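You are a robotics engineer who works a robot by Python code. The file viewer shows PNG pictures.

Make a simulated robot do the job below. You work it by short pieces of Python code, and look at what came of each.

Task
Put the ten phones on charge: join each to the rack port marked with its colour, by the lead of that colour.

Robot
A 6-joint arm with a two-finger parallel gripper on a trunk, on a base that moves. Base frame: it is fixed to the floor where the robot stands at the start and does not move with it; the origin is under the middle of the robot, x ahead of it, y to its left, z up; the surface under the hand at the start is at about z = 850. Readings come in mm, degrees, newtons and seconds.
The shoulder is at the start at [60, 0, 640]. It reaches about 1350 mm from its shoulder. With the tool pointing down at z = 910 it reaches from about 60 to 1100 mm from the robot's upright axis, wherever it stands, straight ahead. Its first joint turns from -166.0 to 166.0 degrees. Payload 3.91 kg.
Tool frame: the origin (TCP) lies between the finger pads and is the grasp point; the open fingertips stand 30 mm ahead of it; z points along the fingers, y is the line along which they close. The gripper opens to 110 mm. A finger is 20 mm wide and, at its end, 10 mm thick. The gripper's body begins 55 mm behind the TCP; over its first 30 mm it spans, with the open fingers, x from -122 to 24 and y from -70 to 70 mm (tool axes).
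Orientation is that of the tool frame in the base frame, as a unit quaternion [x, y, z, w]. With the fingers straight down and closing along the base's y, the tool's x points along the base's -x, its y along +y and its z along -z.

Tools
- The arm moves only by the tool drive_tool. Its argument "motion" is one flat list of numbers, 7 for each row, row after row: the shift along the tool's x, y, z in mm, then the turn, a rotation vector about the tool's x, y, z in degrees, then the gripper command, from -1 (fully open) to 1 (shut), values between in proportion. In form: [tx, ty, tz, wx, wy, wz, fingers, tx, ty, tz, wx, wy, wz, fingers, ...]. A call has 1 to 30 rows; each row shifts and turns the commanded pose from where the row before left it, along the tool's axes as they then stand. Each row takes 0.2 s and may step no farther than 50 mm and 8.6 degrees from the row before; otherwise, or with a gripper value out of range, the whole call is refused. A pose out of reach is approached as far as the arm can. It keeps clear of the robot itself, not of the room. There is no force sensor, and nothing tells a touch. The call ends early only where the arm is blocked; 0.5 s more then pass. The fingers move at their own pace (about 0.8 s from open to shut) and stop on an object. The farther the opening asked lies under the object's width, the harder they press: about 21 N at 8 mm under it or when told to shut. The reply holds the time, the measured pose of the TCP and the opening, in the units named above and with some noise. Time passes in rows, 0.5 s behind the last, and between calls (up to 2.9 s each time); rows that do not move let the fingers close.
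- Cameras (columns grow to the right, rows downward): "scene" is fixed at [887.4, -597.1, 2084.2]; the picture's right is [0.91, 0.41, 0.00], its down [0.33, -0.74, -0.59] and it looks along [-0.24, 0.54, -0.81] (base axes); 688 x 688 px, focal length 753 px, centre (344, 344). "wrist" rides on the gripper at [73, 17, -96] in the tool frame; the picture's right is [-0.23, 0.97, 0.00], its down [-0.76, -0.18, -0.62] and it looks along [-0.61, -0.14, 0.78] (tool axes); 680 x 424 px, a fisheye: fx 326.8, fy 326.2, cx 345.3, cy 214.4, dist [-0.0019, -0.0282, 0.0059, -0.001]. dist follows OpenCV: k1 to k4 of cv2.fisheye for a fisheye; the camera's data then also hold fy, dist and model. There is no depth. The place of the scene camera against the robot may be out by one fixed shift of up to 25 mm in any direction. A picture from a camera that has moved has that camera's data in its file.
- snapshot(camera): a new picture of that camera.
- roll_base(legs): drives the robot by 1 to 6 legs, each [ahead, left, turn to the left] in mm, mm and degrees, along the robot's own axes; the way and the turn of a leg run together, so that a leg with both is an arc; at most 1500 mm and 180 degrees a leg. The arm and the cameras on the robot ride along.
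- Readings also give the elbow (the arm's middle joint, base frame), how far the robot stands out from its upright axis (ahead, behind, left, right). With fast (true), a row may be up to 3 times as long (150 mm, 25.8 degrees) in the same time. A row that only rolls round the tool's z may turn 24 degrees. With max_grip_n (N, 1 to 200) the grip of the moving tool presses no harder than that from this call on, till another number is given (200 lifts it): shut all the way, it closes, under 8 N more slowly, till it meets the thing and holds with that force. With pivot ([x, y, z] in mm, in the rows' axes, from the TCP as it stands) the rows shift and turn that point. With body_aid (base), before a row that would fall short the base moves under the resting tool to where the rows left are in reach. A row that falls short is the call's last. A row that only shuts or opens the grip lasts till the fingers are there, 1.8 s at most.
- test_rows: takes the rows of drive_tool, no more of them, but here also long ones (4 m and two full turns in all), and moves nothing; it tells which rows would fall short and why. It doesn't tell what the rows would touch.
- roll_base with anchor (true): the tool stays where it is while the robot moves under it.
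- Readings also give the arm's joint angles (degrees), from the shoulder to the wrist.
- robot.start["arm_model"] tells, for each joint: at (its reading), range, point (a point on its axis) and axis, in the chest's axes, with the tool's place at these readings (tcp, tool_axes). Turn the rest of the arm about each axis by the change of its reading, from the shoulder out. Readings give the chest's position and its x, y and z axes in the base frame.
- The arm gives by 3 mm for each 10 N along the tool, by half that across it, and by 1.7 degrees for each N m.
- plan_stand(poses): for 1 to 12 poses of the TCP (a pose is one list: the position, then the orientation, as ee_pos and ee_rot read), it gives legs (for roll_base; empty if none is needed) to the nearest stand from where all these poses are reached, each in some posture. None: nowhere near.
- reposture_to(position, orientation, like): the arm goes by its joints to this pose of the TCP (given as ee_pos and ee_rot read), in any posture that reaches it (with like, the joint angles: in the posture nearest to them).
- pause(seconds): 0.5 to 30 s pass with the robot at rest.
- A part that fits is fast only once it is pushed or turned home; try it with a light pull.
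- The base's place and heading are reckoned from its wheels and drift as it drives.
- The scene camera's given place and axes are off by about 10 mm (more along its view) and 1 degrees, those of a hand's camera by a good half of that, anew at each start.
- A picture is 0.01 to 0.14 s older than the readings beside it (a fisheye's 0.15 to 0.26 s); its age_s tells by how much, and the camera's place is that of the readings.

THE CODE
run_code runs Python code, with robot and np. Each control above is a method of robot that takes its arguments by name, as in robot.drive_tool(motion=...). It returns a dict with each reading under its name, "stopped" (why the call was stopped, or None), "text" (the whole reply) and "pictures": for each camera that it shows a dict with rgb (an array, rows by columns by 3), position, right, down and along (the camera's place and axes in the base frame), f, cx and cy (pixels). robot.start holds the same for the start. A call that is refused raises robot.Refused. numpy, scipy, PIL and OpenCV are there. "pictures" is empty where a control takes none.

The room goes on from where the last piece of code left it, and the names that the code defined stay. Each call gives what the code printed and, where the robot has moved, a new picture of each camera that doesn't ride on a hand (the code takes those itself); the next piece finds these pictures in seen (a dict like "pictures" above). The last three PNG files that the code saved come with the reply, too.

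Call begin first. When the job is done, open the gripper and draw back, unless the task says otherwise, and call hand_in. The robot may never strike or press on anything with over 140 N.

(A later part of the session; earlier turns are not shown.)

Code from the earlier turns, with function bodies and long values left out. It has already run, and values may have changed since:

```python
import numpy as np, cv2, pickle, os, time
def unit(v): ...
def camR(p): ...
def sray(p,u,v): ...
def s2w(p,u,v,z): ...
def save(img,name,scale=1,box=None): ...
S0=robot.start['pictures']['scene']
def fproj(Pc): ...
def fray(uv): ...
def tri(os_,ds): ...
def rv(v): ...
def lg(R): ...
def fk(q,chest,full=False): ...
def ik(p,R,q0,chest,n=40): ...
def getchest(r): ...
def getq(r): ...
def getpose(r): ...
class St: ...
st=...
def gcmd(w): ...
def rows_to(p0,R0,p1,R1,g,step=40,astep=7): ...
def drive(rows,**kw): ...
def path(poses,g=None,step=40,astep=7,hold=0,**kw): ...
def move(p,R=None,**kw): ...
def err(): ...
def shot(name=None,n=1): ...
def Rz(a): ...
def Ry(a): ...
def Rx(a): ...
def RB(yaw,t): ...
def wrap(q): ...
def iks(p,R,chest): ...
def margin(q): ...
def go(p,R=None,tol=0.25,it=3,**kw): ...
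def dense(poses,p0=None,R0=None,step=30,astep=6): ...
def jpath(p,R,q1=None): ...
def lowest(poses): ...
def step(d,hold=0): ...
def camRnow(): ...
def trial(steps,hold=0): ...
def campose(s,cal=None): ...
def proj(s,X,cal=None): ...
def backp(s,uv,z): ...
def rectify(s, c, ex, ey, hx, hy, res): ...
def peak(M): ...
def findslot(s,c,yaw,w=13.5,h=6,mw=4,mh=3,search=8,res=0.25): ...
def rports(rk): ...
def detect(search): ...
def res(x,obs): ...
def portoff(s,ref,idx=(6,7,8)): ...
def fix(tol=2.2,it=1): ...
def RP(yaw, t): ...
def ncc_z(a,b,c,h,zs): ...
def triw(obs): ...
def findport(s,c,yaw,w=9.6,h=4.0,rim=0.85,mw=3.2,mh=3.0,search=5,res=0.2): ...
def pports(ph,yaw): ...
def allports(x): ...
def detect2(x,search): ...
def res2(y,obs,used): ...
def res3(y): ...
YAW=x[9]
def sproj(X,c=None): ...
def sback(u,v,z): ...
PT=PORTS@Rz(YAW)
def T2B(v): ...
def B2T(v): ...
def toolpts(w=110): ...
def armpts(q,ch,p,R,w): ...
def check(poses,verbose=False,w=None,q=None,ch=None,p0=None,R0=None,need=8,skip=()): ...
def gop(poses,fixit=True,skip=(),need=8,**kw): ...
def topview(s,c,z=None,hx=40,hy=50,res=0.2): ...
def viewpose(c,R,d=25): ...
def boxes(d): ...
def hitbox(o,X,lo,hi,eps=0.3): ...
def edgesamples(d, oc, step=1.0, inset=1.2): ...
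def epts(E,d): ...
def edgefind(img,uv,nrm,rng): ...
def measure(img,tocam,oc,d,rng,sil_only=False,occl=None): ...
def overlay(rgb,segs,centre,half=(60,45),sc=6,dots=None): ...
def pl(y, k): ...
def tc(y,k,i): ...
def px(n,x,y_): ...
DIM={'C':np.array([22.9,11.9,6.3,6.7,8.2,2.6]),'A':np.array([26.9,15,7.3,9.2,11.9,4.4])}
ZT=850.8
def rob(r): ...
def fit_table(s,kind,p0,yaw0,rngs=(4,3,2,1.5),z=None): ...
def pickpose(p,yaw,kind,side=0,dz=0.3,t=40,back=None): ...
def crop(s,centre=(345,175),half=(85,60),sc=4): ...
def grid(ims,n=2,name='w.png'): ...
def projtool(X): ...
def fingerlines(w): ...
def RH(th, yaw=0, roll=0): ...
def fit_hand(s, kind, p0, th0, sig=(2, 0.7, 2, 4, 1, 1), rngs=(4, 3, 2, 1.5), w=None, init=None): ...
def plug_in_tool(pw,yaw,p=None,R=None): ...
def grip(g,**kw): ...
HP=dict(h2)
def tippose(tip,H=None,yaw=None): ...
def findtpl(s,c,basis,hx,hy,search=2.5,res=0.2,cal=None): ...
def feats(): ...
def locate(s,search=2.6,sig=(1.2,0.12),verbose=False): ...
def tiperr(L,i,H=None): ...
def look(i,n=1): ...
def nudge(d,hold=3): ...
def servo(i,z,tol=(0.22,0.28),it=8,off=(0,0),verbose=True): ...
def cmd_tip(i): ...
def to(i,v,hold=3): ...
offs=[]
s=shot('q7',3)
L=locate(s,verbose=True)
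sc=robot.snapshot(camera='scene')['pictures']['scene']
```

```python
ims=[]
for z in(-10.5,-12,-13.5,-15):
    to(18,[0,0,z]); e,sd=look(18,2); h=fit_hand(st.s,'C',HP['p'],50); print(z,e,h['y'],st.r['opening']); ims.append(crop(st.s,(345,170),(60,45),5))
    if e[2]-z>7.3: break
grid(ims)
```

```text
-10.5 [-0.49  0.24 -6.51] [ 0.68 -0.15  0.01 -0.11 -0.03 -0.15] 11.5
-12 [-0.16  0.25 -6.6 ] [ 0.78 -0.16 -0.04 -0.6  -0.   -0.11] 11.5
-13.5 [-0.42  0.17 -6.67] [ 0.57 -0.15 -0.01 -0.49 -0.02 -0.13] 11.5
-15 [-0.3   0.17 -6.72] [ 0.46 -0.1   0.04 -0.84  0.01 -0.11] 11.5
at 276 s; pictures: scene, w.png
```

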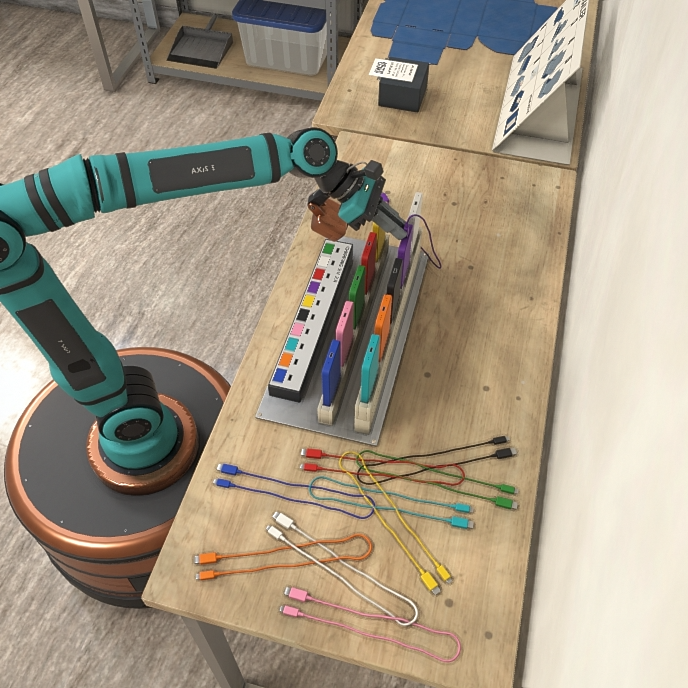

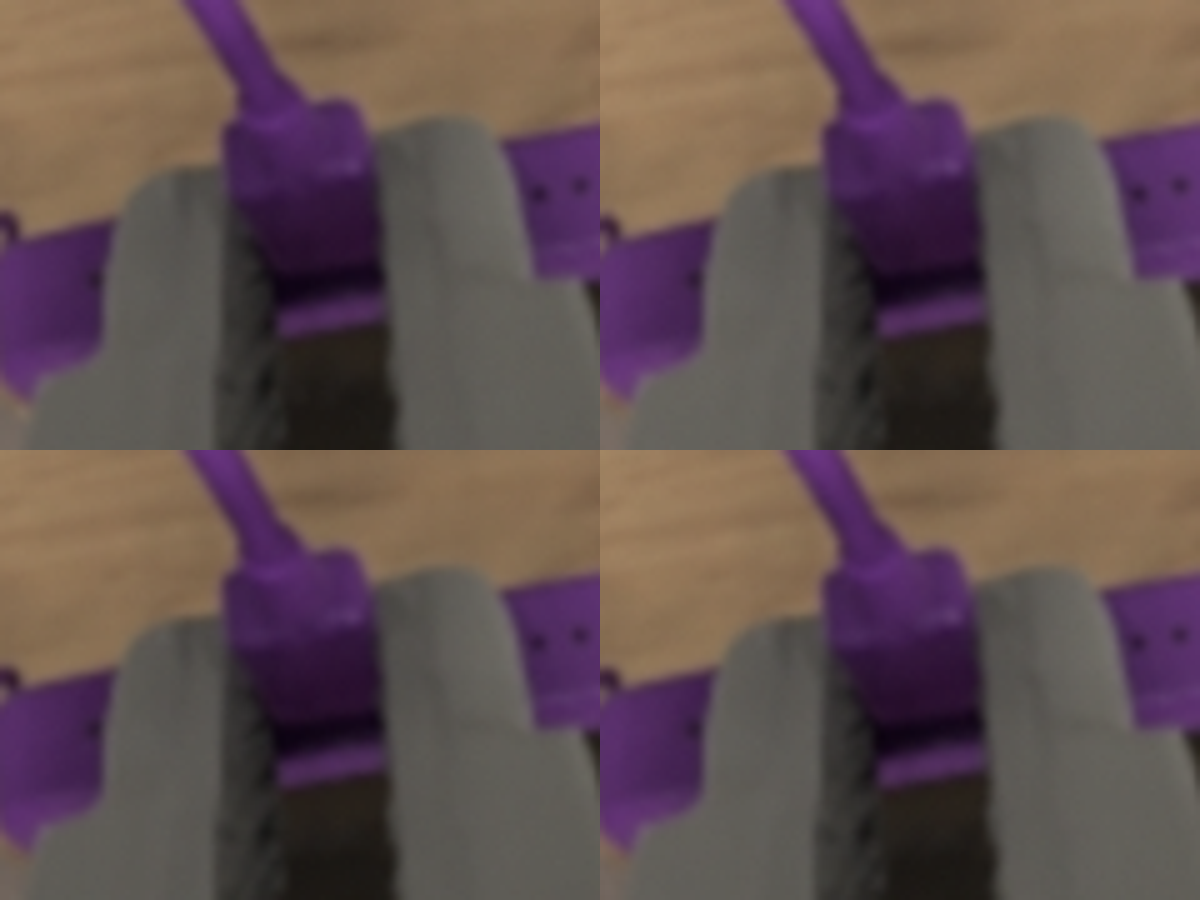

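```python
def release(i,zc):
    to(i,[0,0,zc],hold=2); grip(gcmd(24 if i>=10 else 25)); drive([[0,0,0,0,0,0,st.g]])
    p=st.p; path([(p-Rz(YAW)[:,0]*30+[0,0,12],st.R),(p-Rz(YAW)[:,0]*55+[0,0,40],st.R)],step=15,hold=3)
release(18,-7)
s=shot('q8',2); L=locate(s,verbose=True); save(s['rgb'],'w2.png',1.5)
u=proj(s,T2B(PT[18]+[0,0,10]))[0]; grid([crop(s,u,(60,45),6)])
```

```text
[ 0.53 -0.03  0.32  0.01  0.13  0.01] [('port10', 0.85, [0.05, 0.04]), ('port11', 0.98, [-0.0, 0.05]), ('port12', 0.9, [-0.03, 0.08]), ('dots12-1', 0.89, [0.05, 0.1]), ('dots12+1', 0.83, [0.04, 0.06]), ('port13', 0.91, [0.11, 0.03]), ('dots13+1', 0.82, [-0.03, 0.08]), ('port14', 0.97, [0.06, 0.03]), ('port15', 0.87, [-0.03, -0.07]), ('port16', 0.94, [-0.08, -0.03]), ('port17', 0.91, [-0.19, -0.0]), ('dots18-1', 0.61, [0.27, -0.46]), ('dots18+1', 0.65, [0.04, -0.54]), ('port19', 0.98, [0.03, -0.02]), ('dots19-1', 0.88, [-0.21, -0.15]), ('dots19+1', 0.89, [-0.14, -0.17])]
at 279 s; pictures: scene, w2.png, w.png
```

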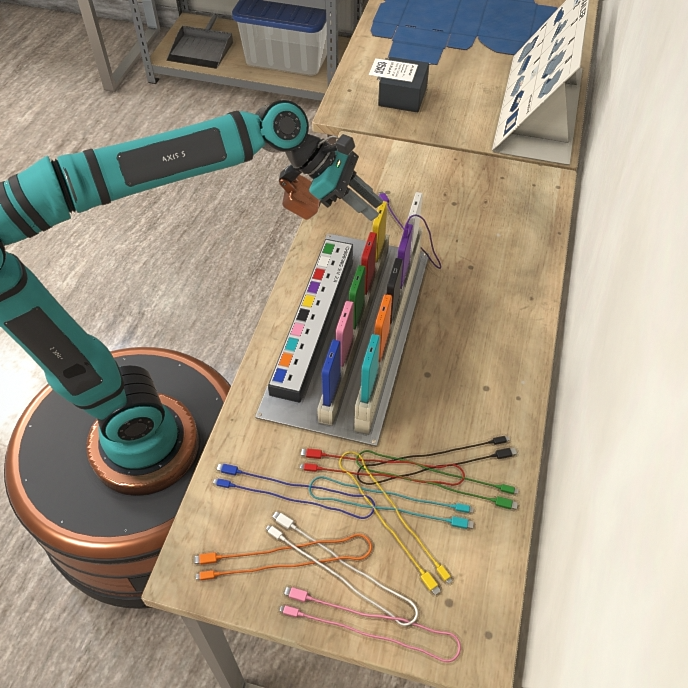

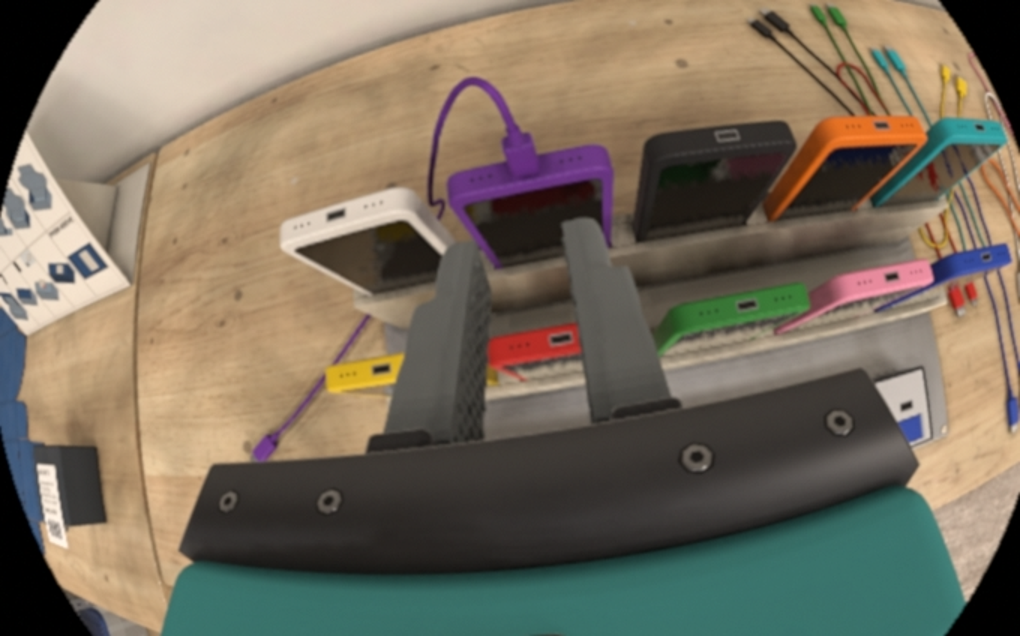

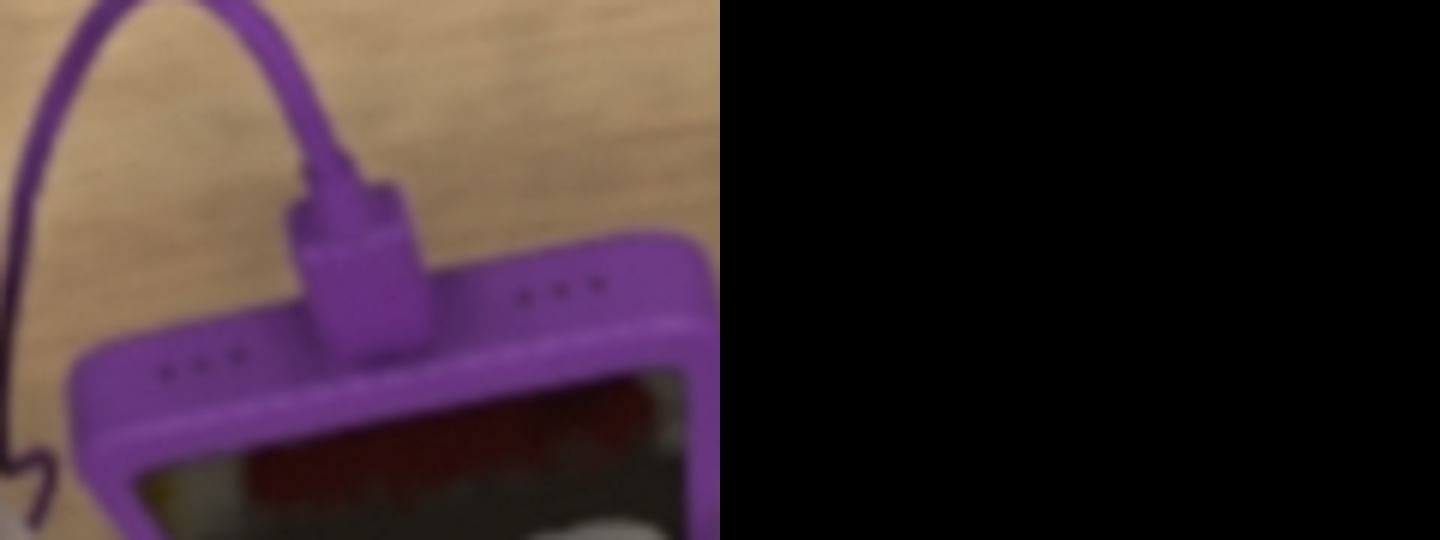

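```python
lib15=r'''
def coarse(s,kind,ct,yawt,rad=12,dy=25):
    # ct: rough body centre (table frame), yawt: rough tip direction (table frame)
    d=DIM[kind]; res=0.4; best=None; z=ZT+d[2]*0.75
    for a in np.arange(yawt-dy,yawt+dy+.1,4):
        R=Rz(YAW+a); hx,hy=round((d[0]/2+3)/res)*res,round((d[1]/2+3.2)/res)*res; rr=round(rad/res)*res
        c=T2B([ct[0],ct[1],z]); im,_,_=rectify(s,c,R[:,0],R[:,1],hx+rr,hy+rr,res); im=im.astype(np.float32)
        ta=np.arange(hx,-hx-1e-6,-res)[:,None]; tb=np.arange(hy,-hy-1e-6,-res)[None,:]
        I=((abs(ta)<d[0]/2-1)&(abs(tb)<d[1]/2-1)).astype(np.float32)
        O=((abs(tb)>d[1]/2+1)|((abs(ta)>d[0]/2+1)&((ta>0)|(abs(tb)>3.5)))).astype(np.float32); I/=I.sum();O/=O.sum()
        mi=np.stack([cv2.matchTemplate(im[...,k].copy(),I,cv2.TM_CCORR) for k in range(3)],-1); mo=np.stack([cv2.matchTemplate(im[...,k].copy(),O,cv2.TM_CCORR) for k in range(3)],-1)
        v=cv2.matchTemplate((im**2).sum(2),I,cv2.TM_CCORR)-(mi**2).sum(2)
        S=np.linalg.norm(mi-mo,axis=2)-1.0*np.sqrt(np.maximum(v,0)); i,j=np.unravel_index(S.argmax(),S.shape)
        if best is None or S[i,j]>best[0]: best=(S[i,j],c+(rr-i*res+d[0]/2)*R[:,0]+(rr-j*res)*R[:,1],YAW+a)
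    return best
def survey(kind,ct,yawt,h=85,t=-10,via=True,w=60,**kw):
    R=RP(YAW+yawt,t); c=T2B([ct[0],ct[1],ZT]); return c+[0,0,h]-Rz(YAW+yawt)[:,0]*(-10),R
def findplug(kind,ct,yawt,name='sv',**kw):
    s=shot(name,2); sc,p0,y0=coarse(s,kind,ct,yawt,**kw); p,y,im=fit_table(s,kind,p0,y0)
    print('plug',kind,'front T',B2T(p),'yawT %.1f'%(y-YAW),'coarse',B2T(p0),round(y0-YAW),round(float(sc)))
    return p,y,im
def safe_to(p,R,zs=1180,q1=None,g=None,**kw):
    up=st.p.copy(); up[2]=max(up[2],zs)
    if up[2]>st.p[2]+1: gop([(up,st.R)],fixit=False,skip=[('table','tool')],need=2,g=g)
    p=np.array(p,float); ph=p.copy(); ph[2]=max(p[2],zs)
    gop(jpath(ph,R,q1)+[(p,R)],hold=3,g=g,**kw)
def scene():
    return robot.snapshot(camera='scene')['pictures']['scene']['rgb']
def sT(u,v,z=None): return B2T0(sback(u,v,ZT+4 if z is None else z))
'''
open('lib15.py','w').write(lib15); exec(lib15)
YAW0=YAW
def B2T0(v): return np.array(v)@Rz(YAW0)
p,R=survey('C',(540,-161),185,t=0)
print([q.round() for q in iks(p,R,getchest(st.r))],[q.round() for q in iks(*pickpose(T2B([528,-162,854]),YAW+185,'C'),getchest(st.r))])
safe_to(p,R,zs=1170,g=gcmd(50))
pP,yP,im=findplug('C',(540,-161),185); grid([im,topview(st.shots['sv'],(545,-150),res=0.25)])
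```

```text
[array([  7.,  -9., 113.,  -0.,  76., 157.])] [array([  2.,   8., 107., -11., 104., 164.])]
plug C front T [ 527.27 -162.12  853.95] yawT 188.3 coarse [ 526.57 -162.08  855.52] 188 75
at 296 s; pictures: scene, w.png
```

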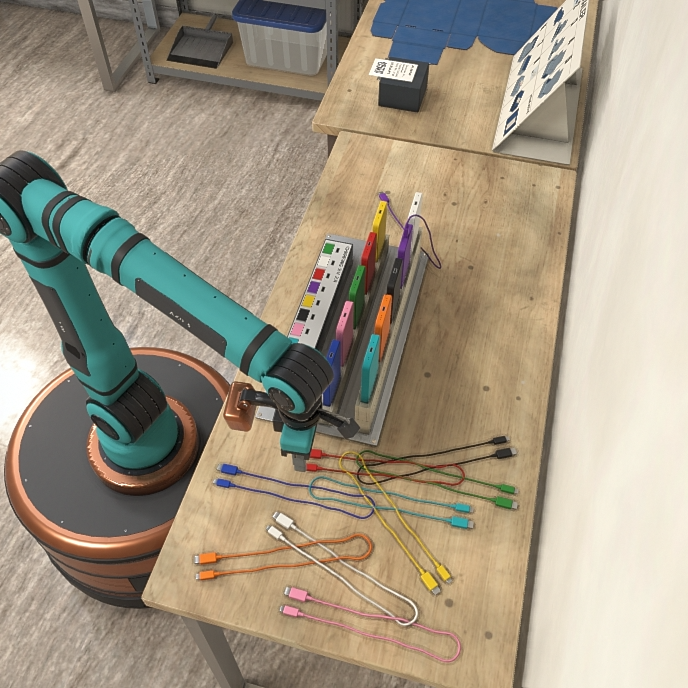

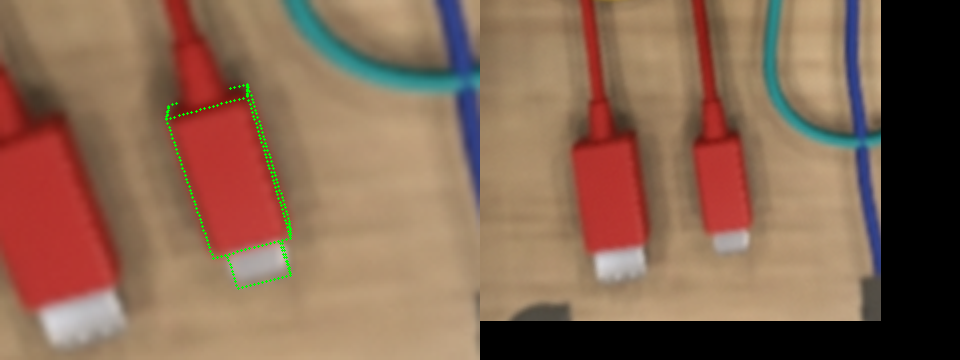

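```python
lib16=r'''
TT=[('table','tool')]
def hover(kind,p,yaw,side=0.7,w=None,dyaw=0,skip=TT,t=40):
    w={'C':18,'A':22}[kind] if w is None else w
    P,R=pickpose(p,yaw+dyaw,kind,side=side,dz=0,t=t)
    gop([(P+[0,0,55],R),(P+[0,0,11],R)],g=gcmd(w),hold=4,skip=skip)
    pt,Rt=getpose(st.r); s=shot('hv',2)
    h=fit_hand(s,kind,plug_in_tool(p,yaw),90-t,sig=(0.7,3,3,0.3,1.5 if dyaw==0 else 6,0.3),rngs=(6,5,4,3,2,1.5),w=200,init=[0,0,0,0,-dyaw,0])
    d=R@(h['p']-plug_in_tool(p,yaw)); print('hover: plug seen off by',Rz(-yaw)@d,'yaw',h['y'][4].round(1),'read',err()[0])
    st.pick=dict(kind=kind,P=P,R=R,d=d,p=p,yaw=yaw,t=t); return h['im']
def take(lift=35,use=0.7):
    k=st.pick; kind=k['kind']; d=k['d']*use; P=k['P']+d; R=k['R']; th=90-k['t']
    path([(P+[0,0,3],R),(P+[0,0,-0.9],R)],step=8,hold=3)
    p0=plug_in_tool(k['p']+d,k['yaw'],P,R)
    h0=fit_hand(shot('pre',2),kind,p0,th,sig=(0.5,2,1.5,0.3,2,0.3),w=st.r['opening'])
    gap=-((h0['p']-[10,0,30])@h0['R'][:,2])+DIM[kind][2]/2
    if gap>0.5: move(st.p+[0,0,-gap-0.3],hold=3)
    grip(1); drive([[0,0,0,0,0,0,1]]*2); w0=st.r['opening']
    move(st.p+[0,0,lift],step=12,hold=3)
    R0=RH(th); a=(p0-[10,0,30])@R0[:,0]; p1=np.array([10,0,30])+a*R0[:,0]+(DIM[kind][2]/2+0.3)*R0[:,2]
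    h=fit_hand(shot('held',2),kind,p1,th); print('gap %.1f opening %.1f %.1f'%(gap,w0,st.r['opening']),'in hand',h['y'])
    global HP
    HP=dict(kind=kind,th=th,R=R0,p=p1,p1=p1); HP['tip']=p1+R0[:,0]*DIM[kind][3]
    return [h0['im'],h['im']]
'''
open('lib16.py','w').write(lib16); exec(lib16)
im=hover('C',pP,yP,side=0.5); grid([im,crop(st.shots['hv'])])
```

```text
big error [-2.48 -2.14 45.29]
hover: plug seen off by [0.07 0.79 2.67] yaw 0.0 read [-2.48 -2.14 45.29]
at 298 s; pictures: scene, w.png
```

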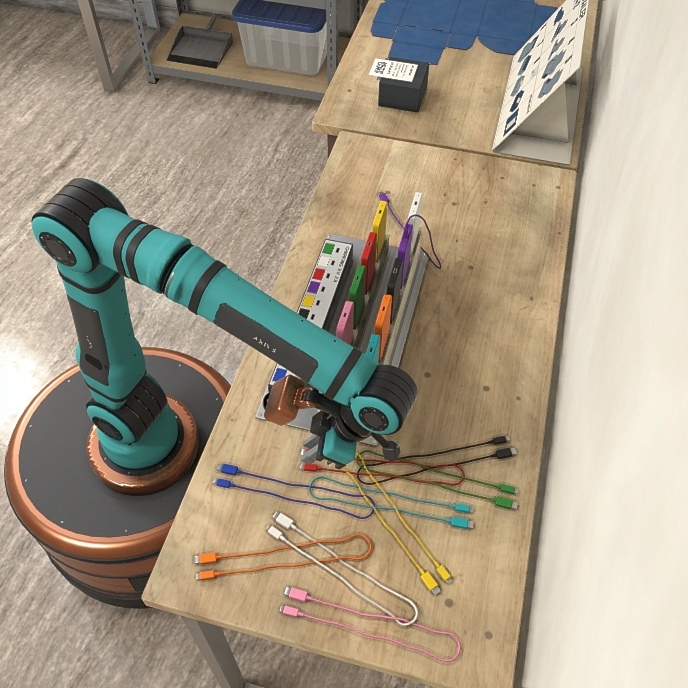

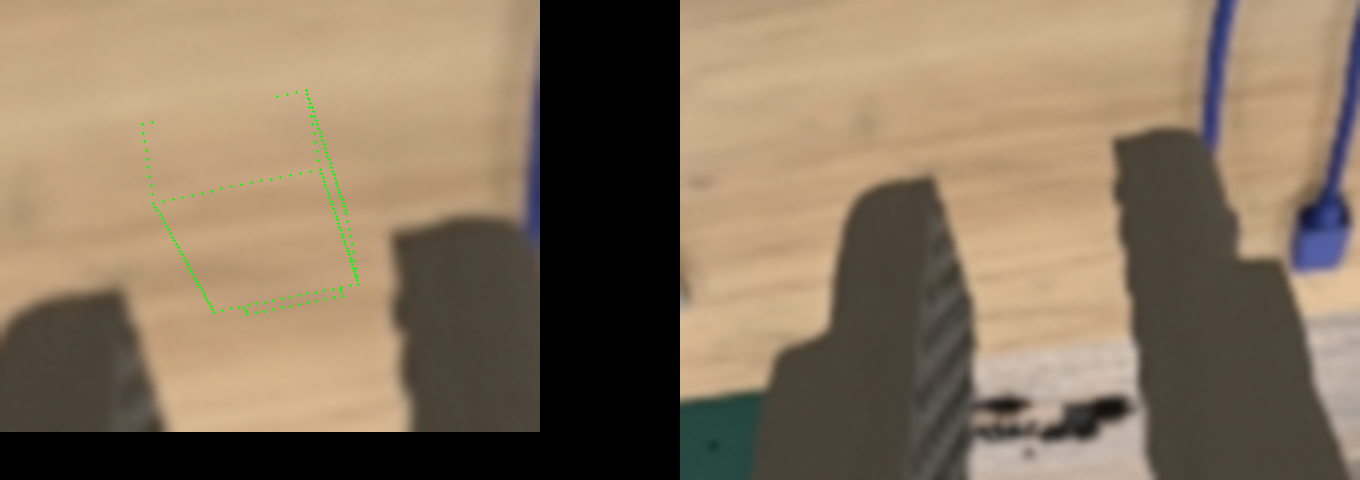

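```python
print(st.r['text']); print(st.p, err())
sc=scene()
grid([overlay(S0['rgb'],[],(365,400),(70,70),5),overlay(sc,[],(365,400),(70,70),5)])
q=getq(st.r); ch=getchest(st.r); print(B2T(fk(q,ch,True)[2]))
```

```text
t: 297.6
ee_pos: [571.0, -60.6, 936.5]
ee_rot: [0.948, 0.148, -0.278, 0.043]
opening: 18.6
joint angles: [2.5, 2.9, 0.0, 104.3, -11.1, 103.4, 160.3]
elbow: [135.4, -5.2, 1231.6]
out of reach, approached as far as the arm can: row 6 (row 6: the arm would meet the robot's body; short by 4.0 mm and 7.0 degrees)
joints allow a turn about the tool's z of: [0.0, -320.0]
robot x, y, heading: [-1.3, 0.8, -0.2]
stands out: [730.0, 305.0, 305.0, 305.0]
chest position: [60.8, -0.1, 638.3]
chest axes: [[1.0, 0.0, -0.0032], [0.0, 1.0, 0.0001], [0.0032, -0.0001, 1.0]]
[573.48 -58.46 891.21] (array([-2.48, -2.14, 45.29]), array([ 2.32, -6.94, -0.75]))
[[  58.02  -11.4   489.  ]
 [  58.04  -11.69  639.01]
 [ 132.58  -29.56 1228.6 ]
 [ 309.09  -69.14 1220.85]
 [ 655.91 -146.82 1110.52]
 [ 618.65 -151.78 1051.47]]
at 298 s; pictures: w.png
```

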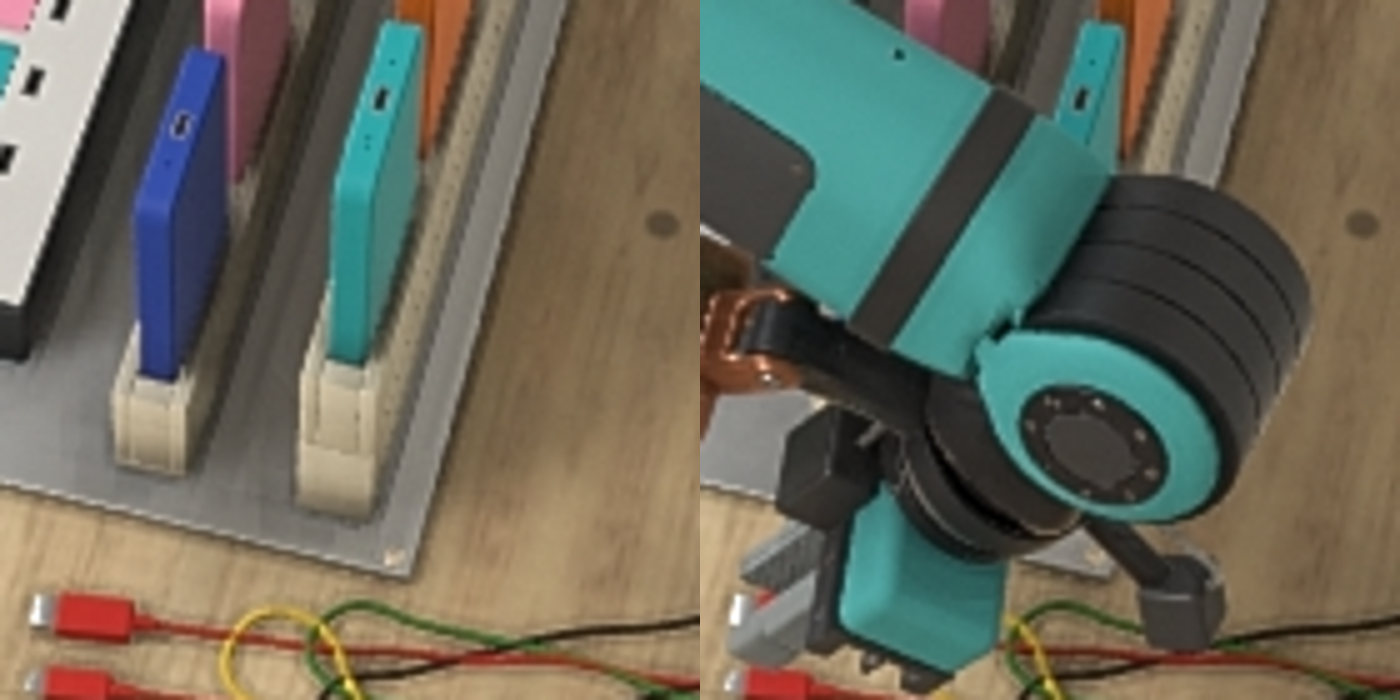

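```python
lib17=r'''
def drive(rows,**kw):
    for i in range(0,len(rows),30):
        r=robot.drive_tool(motion=[float(x) for row in rows[i:i+30] for x in row],**kw)
        st.r=r
        if r['stopped'] or 'out of reach' in r['text']:
            print('STOPPED',r['stopped']); st.r=robot.pause(seconds=0.5); st.p,st.R=getpose(st.r); st.short=True; raise RuntimeError(r['text'])
    return r
def testp(poses):
    rows=[];p0,R0=st.p,st.R
    if len(poses)>28: poses=poses[::-2][::-1]
    for p,R in poses:
        rows+=list(R0.T@(np.array(p)-p0))+list(np.degrees(lg(R0.T@R)))+[st.g]; p0,R0=np.array(p),R
    return robot.test_rows(motion=[float(x) for x in rows])['text']
def hover(kind,p,yaw,side=0.7,w=None,dyaw=0,skip=TT,t=35):
    w={'C':18,'A':22}[kind] if w is None else w
    P,R=pickpose(p,yaw+dyaw,kind,side=side,dz=0,t=t); P2,R2=pickpose(p,yaw+dyaw,kind,side=side,dz=0,t=t-5)
    W=[(P2+[0,0,35],R2),(P+[0,0,11],R)]; tx=testp(W+[(P,R)])
    if 'every row' not in tx: raise RuntimeError(tx)
    gop(W,g=gcmd(w),hold=4,skip=skip)
    pt,Rt=getpose(st.r); s=shot('hv',2)
    h=fit_hand(s,kind,plug_in_tool(p,yaw),90-t,sig=(0.7,3,3,0.3,1.5 if dyaw==0 else 6,0.3),rngs=(6,5,4,3,2,1.5),w=200,init=[0,0,0,0,-dyaw,0])
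    d=R@(h['p']-plug_in_tool(p,yaw)); print('hover: plug seen off by',Rz(-yaw)@d,'yaw',h['y'][4].round(1),'read',err()[0],st.r['joint angles'])
    st.pick=dict(kind=kind,P=P,R=R,d=d,p=p,yaw=yaw,t=t); return h['im']
'''
open('lib17.py','w').write(lib17); exec(lib17)
st.p,st.R=getpose(st.r)
im=hover('C',pP,yP,side=0.5); grid([im,crop(st.shots['hv'])])
```

```text
hover: plug seen off by [0.55 0.49 1.24] yaw -0.7 read [ 1.09  1.69 -0.01] [1.8, 4.8, 0.0, 107.5, -11.8, 100.4, 160.8]
at 300 s; pictures: scene, w.png
```

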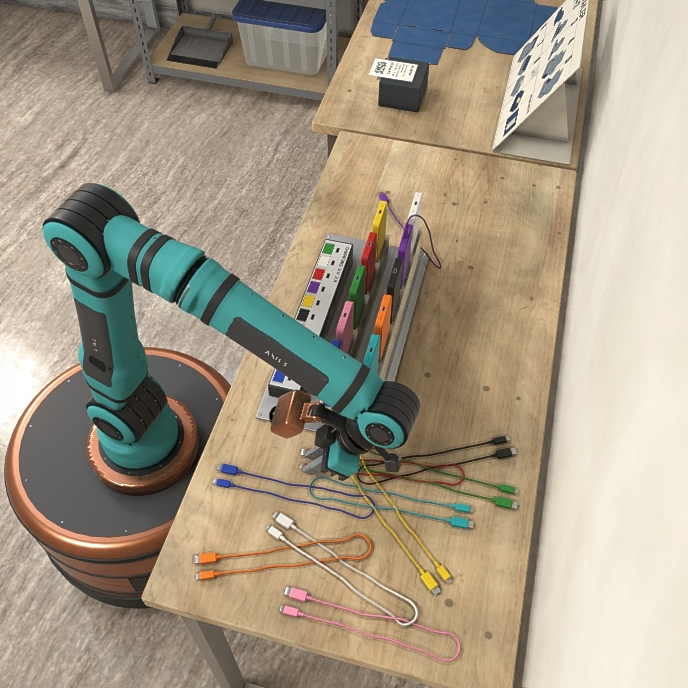

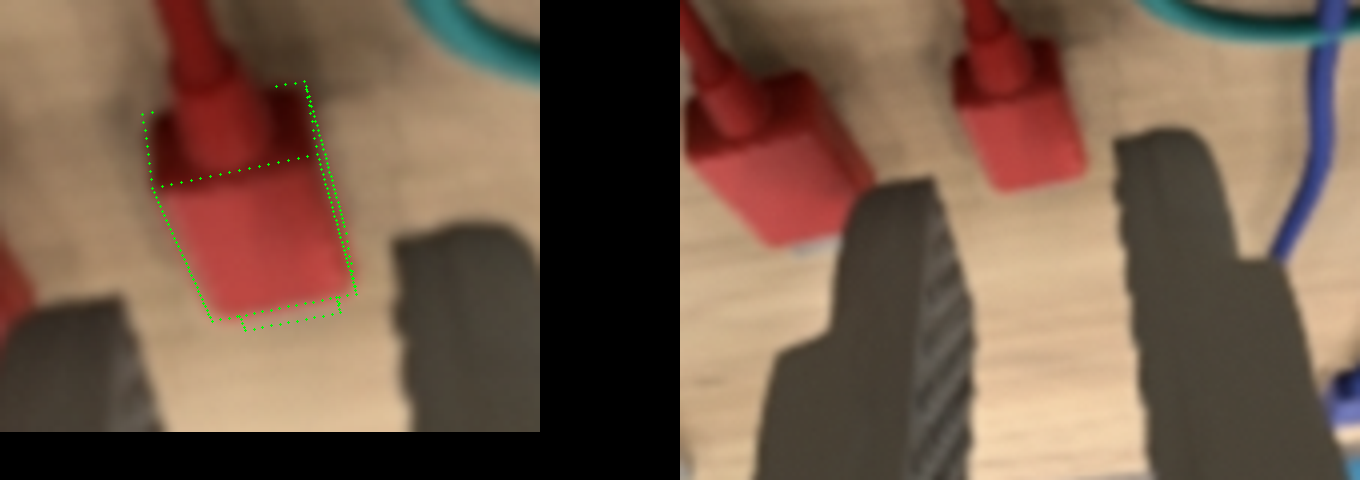

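```python
exec(r'''
def pickpose(p,yaw,kind,side=0,dz=0.3,t=40,back=None):
    R=RP(yaw,t); a=Rz(yaw)[:,0]; b=Rz(yaw)[:,1]
    back={'C':15.5,'A':17.5}[kind]+(40-t)*0.22 if back is None else back
    L=np.array([p[0],p[1],ZT+dz])-back*a+side*b
    return L-R@np.array([10,0,30.]),R
''')
st.pick['P']=pickpose(pP,yP,'C',side=0.5,dz=0,t=35)[0]
ims=take(lift=15); grid(ims)
```

```text
STOPPED stopped in row 5: the arm was blocked; the commanded pose is now the measured one
Traceback (most recent call last):
  File "code40", line 10, in <module>
    ims=take(lift=15); grid(ims)
RuntimeError: t: 301.7
ee_pos: [574.4, -57.3, 881.0]
ee_rot: [0.94, 0.154, -0.301, 0.05]
opening: 18.6
joint angles: [1.8, 5.7, 0.0, 107.8, -11.9, 99.9, 161.1]
elbow: [164.4, -5.0, 1226.8]
joints allow a turn about the tool's z of: [10.0, -330.0]
robot x, y, heading: [-1.4, 0.8, -0.2]
stands out: [743.0, 305.0, 305.0, 305.0]
chest position: [60.7, 0.7, 638.2]
chest axes: [[1.0, 0.0, -0.0021], [0.0, 1.0, -0.0001], [0.0021, 0.0001, 1.0]]
stopped in row 5: the arm was blocked; the commanded pose is now the measured one
at 302 s; pictures: scene
```

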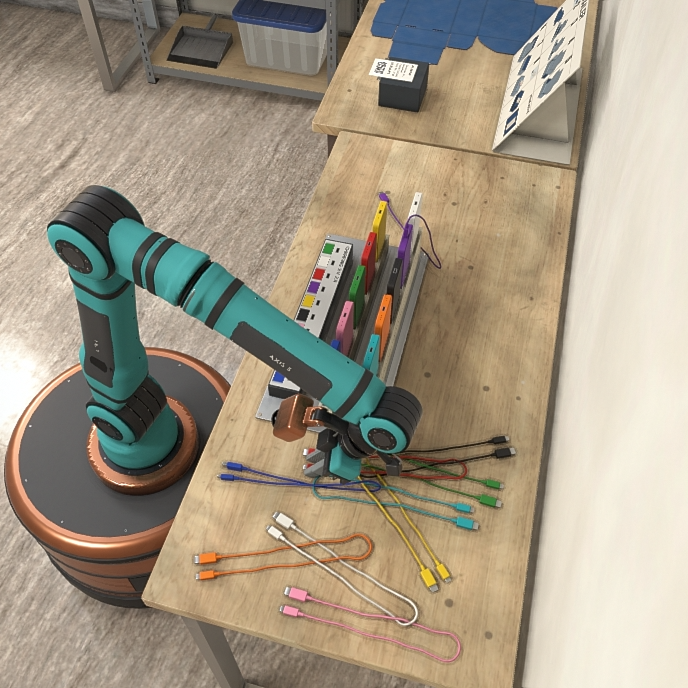

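```python
print(st.pick['P'],st.pick['d'],st.r['ee_pos'])
s=shot('x1',2); save(s['rgb'],'w2.png',2)
sc=scene(); save(sc,'w.png',4,(190,400,540,620))
```

```text
[572.05 -58.94 881.11] [-0.37 -0.64  1.24] [574.5, -57.3, 881.0]
at 302 s; pictures: w2.png, w.png
```

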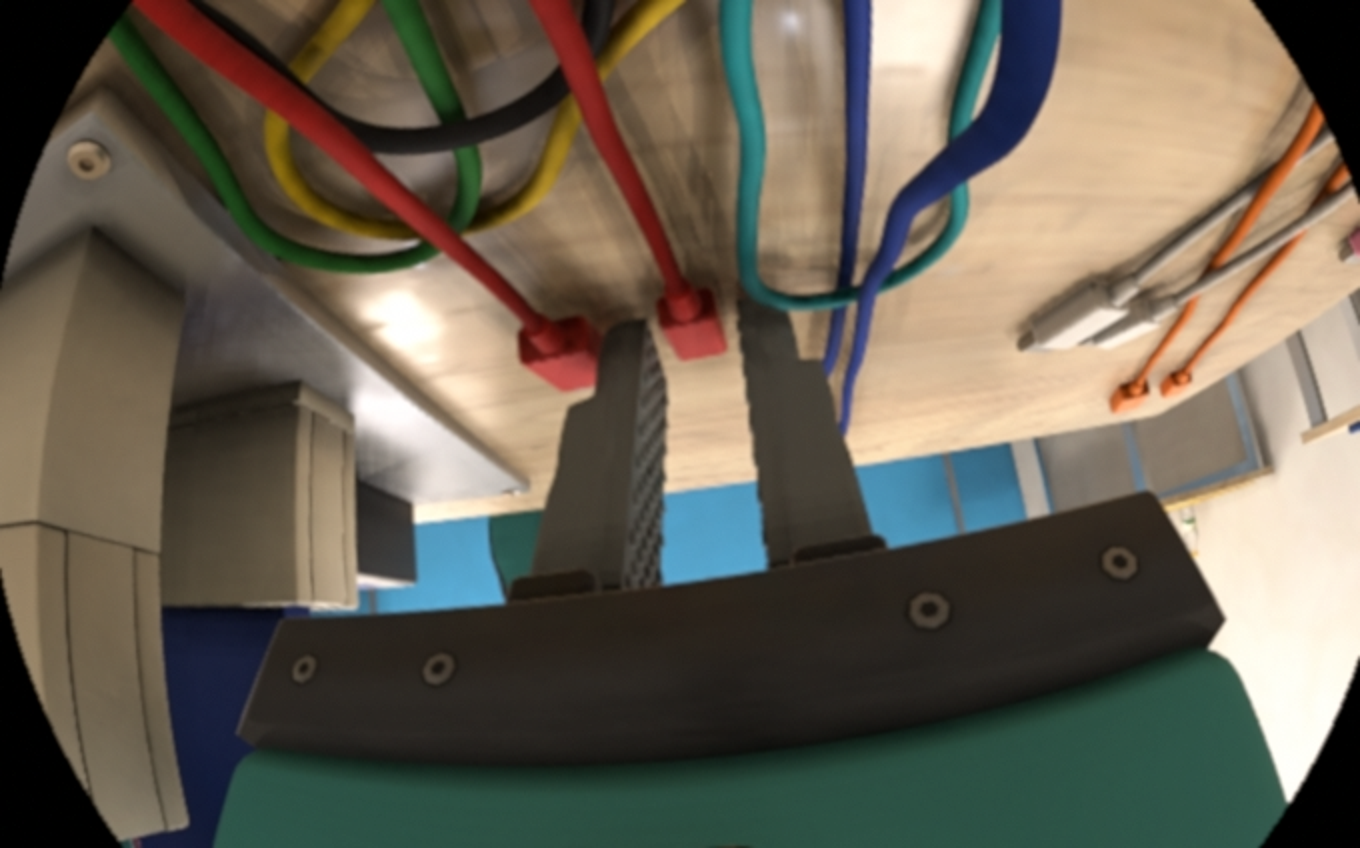

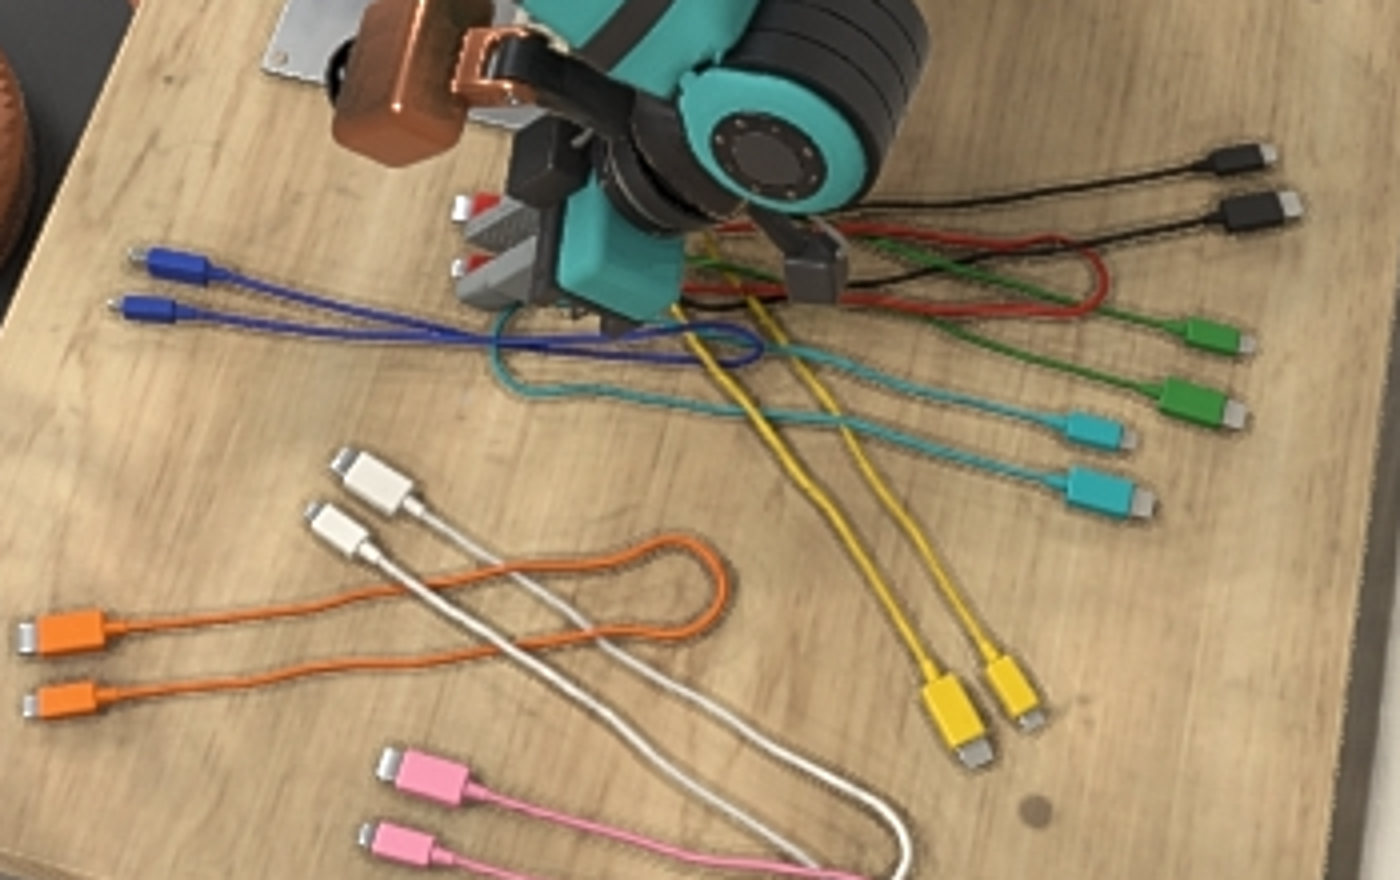

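```python
st.r=robot.pause(seconds=1.0); st.p,st.R=getpose(st.r)
s=shot('x2',3)
h=fit_hand(s,'C',plug_in_tool(pP,yP),55,sig=(3,3,2,5,4,4),rngs=(6,5,4,3,2,1.5)); print(h['y'],h['p'],-((h['p']-[10,0,30])@h['R'][:,2])+DIM['C'][2]/2,(h['p']-[10,0,30])@h['R'])
grid([h['im'],crop(s,(355,160),(60,45),6)])
```

```text
[-1.7  -0.72 -1.16 -5.03 -0.65 -4.04] [-5.28 -0.65 38.54] -0.09813668921354113 [17.2  -0.69  3.25]
at 303 s; pictures: scene, w.png
```

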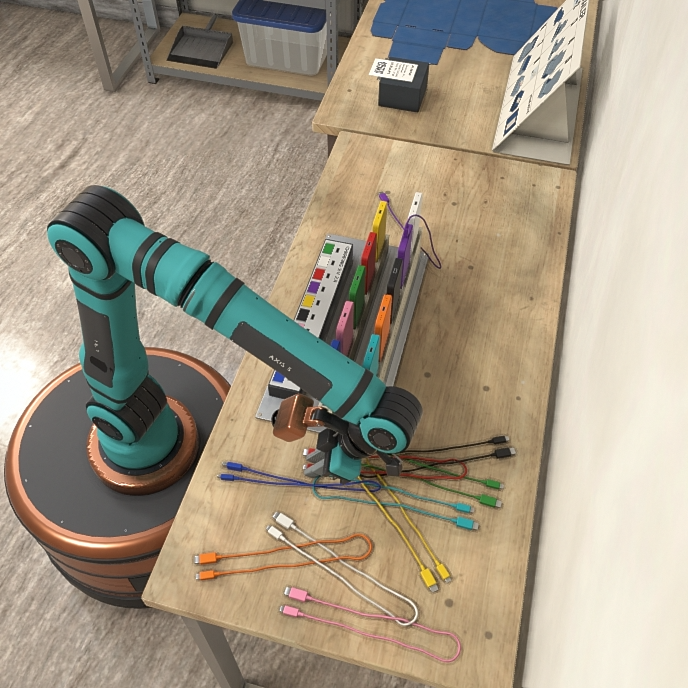

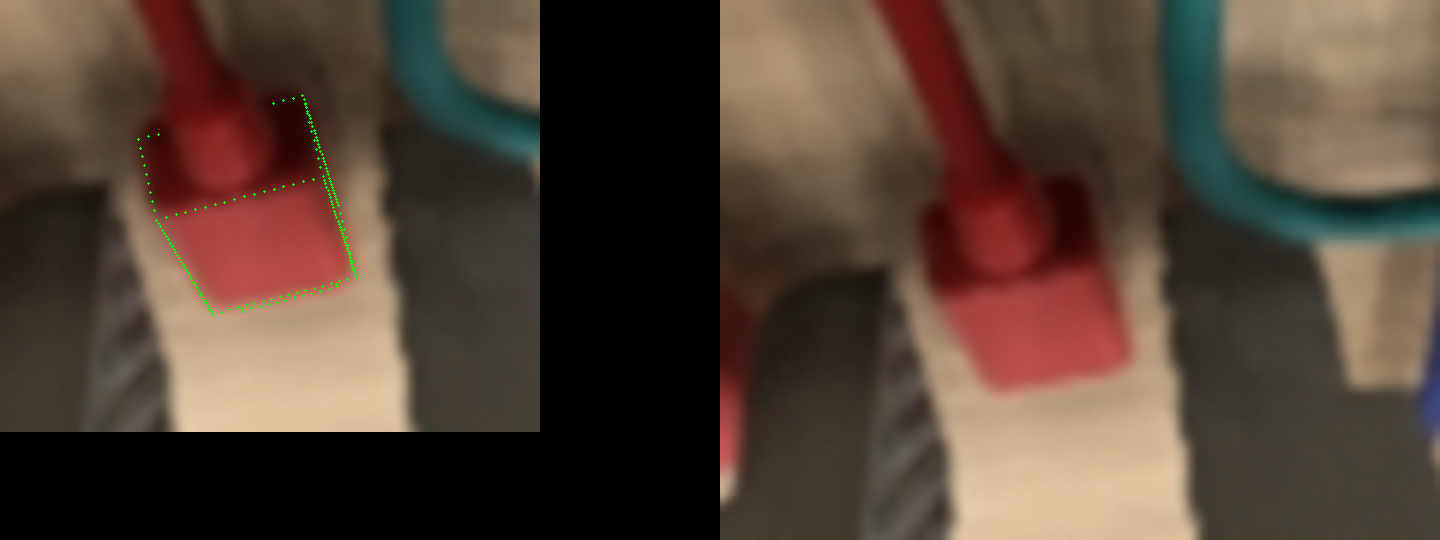

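```python
grip(1); drive([[0,0,0,0,0,0,1]]*2); print(st.r['opening'])
p1=h['p'].copy(); p1[1]=0
h1=fit_hand(shot('held',3),'C',p1,50,sig=(1.0,0.7,2,4,1,1)); print(h1['y'])
Rup=RP(yP,15); G=st.p+st.R@[0,0,30]
path([(st.p+[0,0,12],st.R),(G+[10,0,60]-Rup@[0,0,30],Rup)],step=10,astep=4,hold=3)
h2=fit_hand(shot('held',3),'C',p1,50,sig=(1.0,0.7,2,4,1,1)); print(h2['y'],st.r['opening'])
grid([h1['im'],h2['im']]); save(st.shots['held']['rgb'],'w2.png',1.5)
```

```text
11.6
[-0.09 -0.51  0.19 -0.31  0.31 -0.03]
[-0.23 -0.21  0.27 -0.35  0.13  0.04] 11.7
at 308 s; pictures: scene, w.png, w2.png
```

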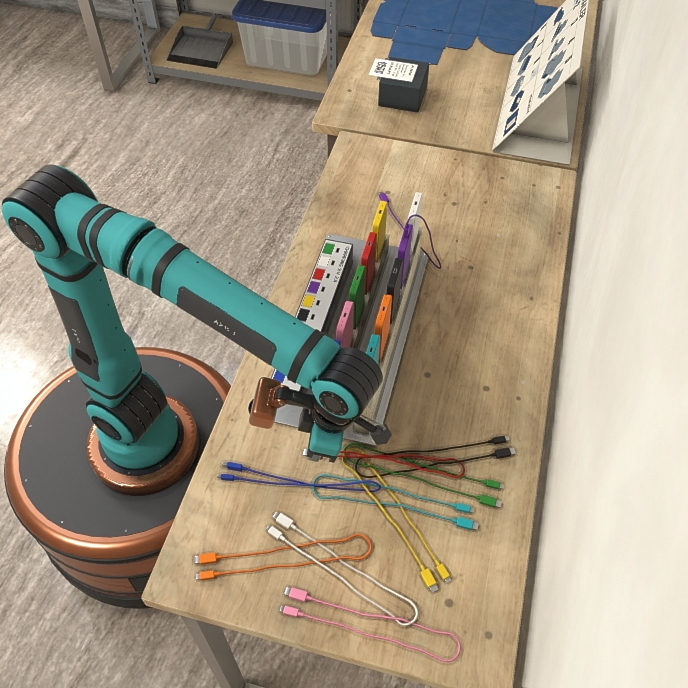

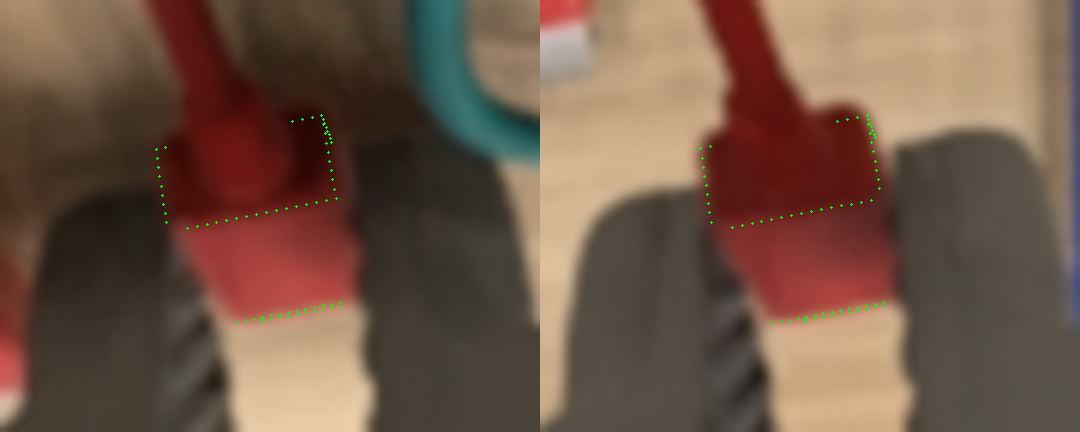

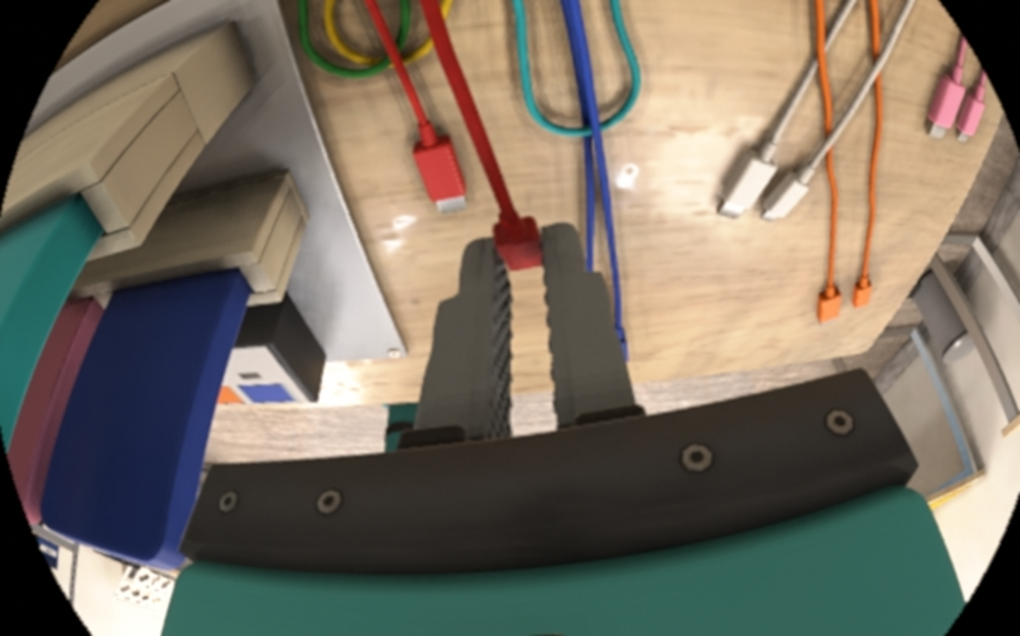

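```python
def sethand(kind,p,th):
    global HP
    p=np.array(p,float); p[1]=-0.1; R0=RH(th); HP=dict(kind=kind,th=th,R=R0,p=p,tip=p+R0[:,0]*DIM[kind][3])
sethand('C',p1+RH(50)@[-0.1,0,0.25],50.5)
def gpose(gt,R): return T2B(gt)-R@np.array([0,0,30.]),R
R1=RB(YAW+5,12)
gop([gpose([620,-200,1000],RB(YAW+5,5)),gpose([660,-220,1090],R1)],step=15,astep=4,hold=2); print(st.r['joint angles'])
a=scene()
P=[gpose([660,-220,1090],R1@Rz(-k)) for k in range(40,290,40)]
print(check(P,True),testp(P))
grid([overlay(a,[],(370,480),(170,110),2)])
```

```text
[11.1, 0.1, 0.0, 85.3, 5.4, 83.7, 153.4]
ok margin 22.4 ikerr 0.0 jump 5.0 q end [  11.    0.   85.    5.   84. -126.] j7 -126.0 150.0 {}
True every row is in reach
at 312 s; pictures: scene, w.png
```

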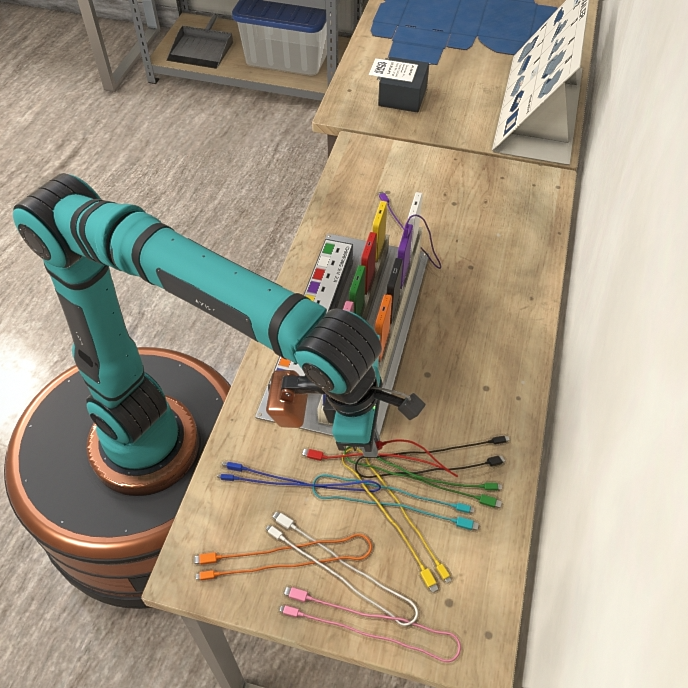

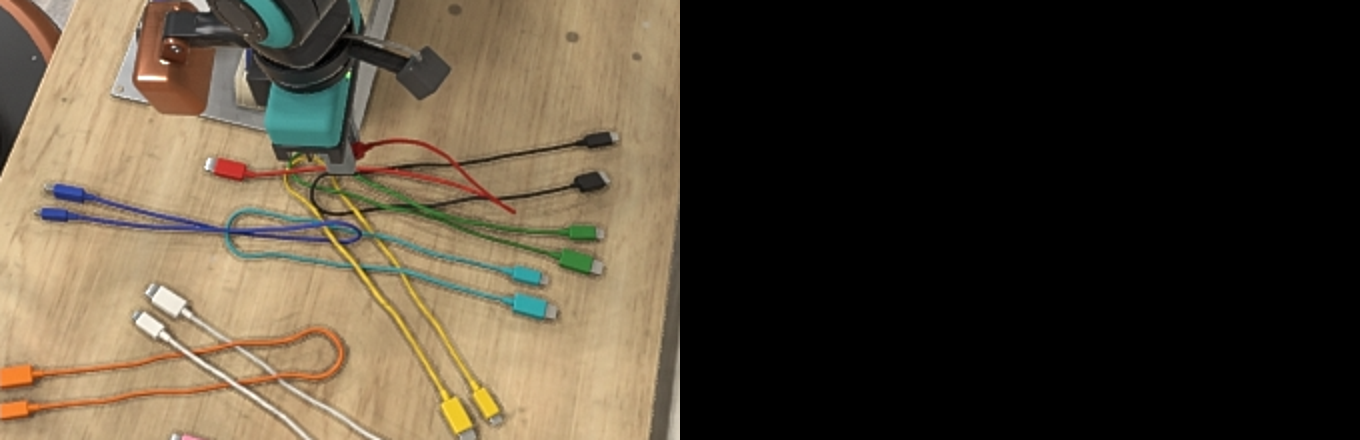

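```python
gop(P,astep=8)
ims=[]
for g,R in(([660,-200,1180],RB(-35,40)),([630,-170,1280],RB(-35,50)),([600,-160,1360],RB(-30,50))):
    gop([gpose(g,R)],step=15,astep=5,hold=2); ims.append(overlay(scene(),[],(380,430),(170,140),2))
s=shot('cur'); ims.append(s['rgb']); grid(ims); print(st.r['joint angles'])
```

```text
[-5.9, -11.1, 0.0, 75.1, -28.1, 74.1, -146.7]
at 332 s; pictures: scene, w.png
```

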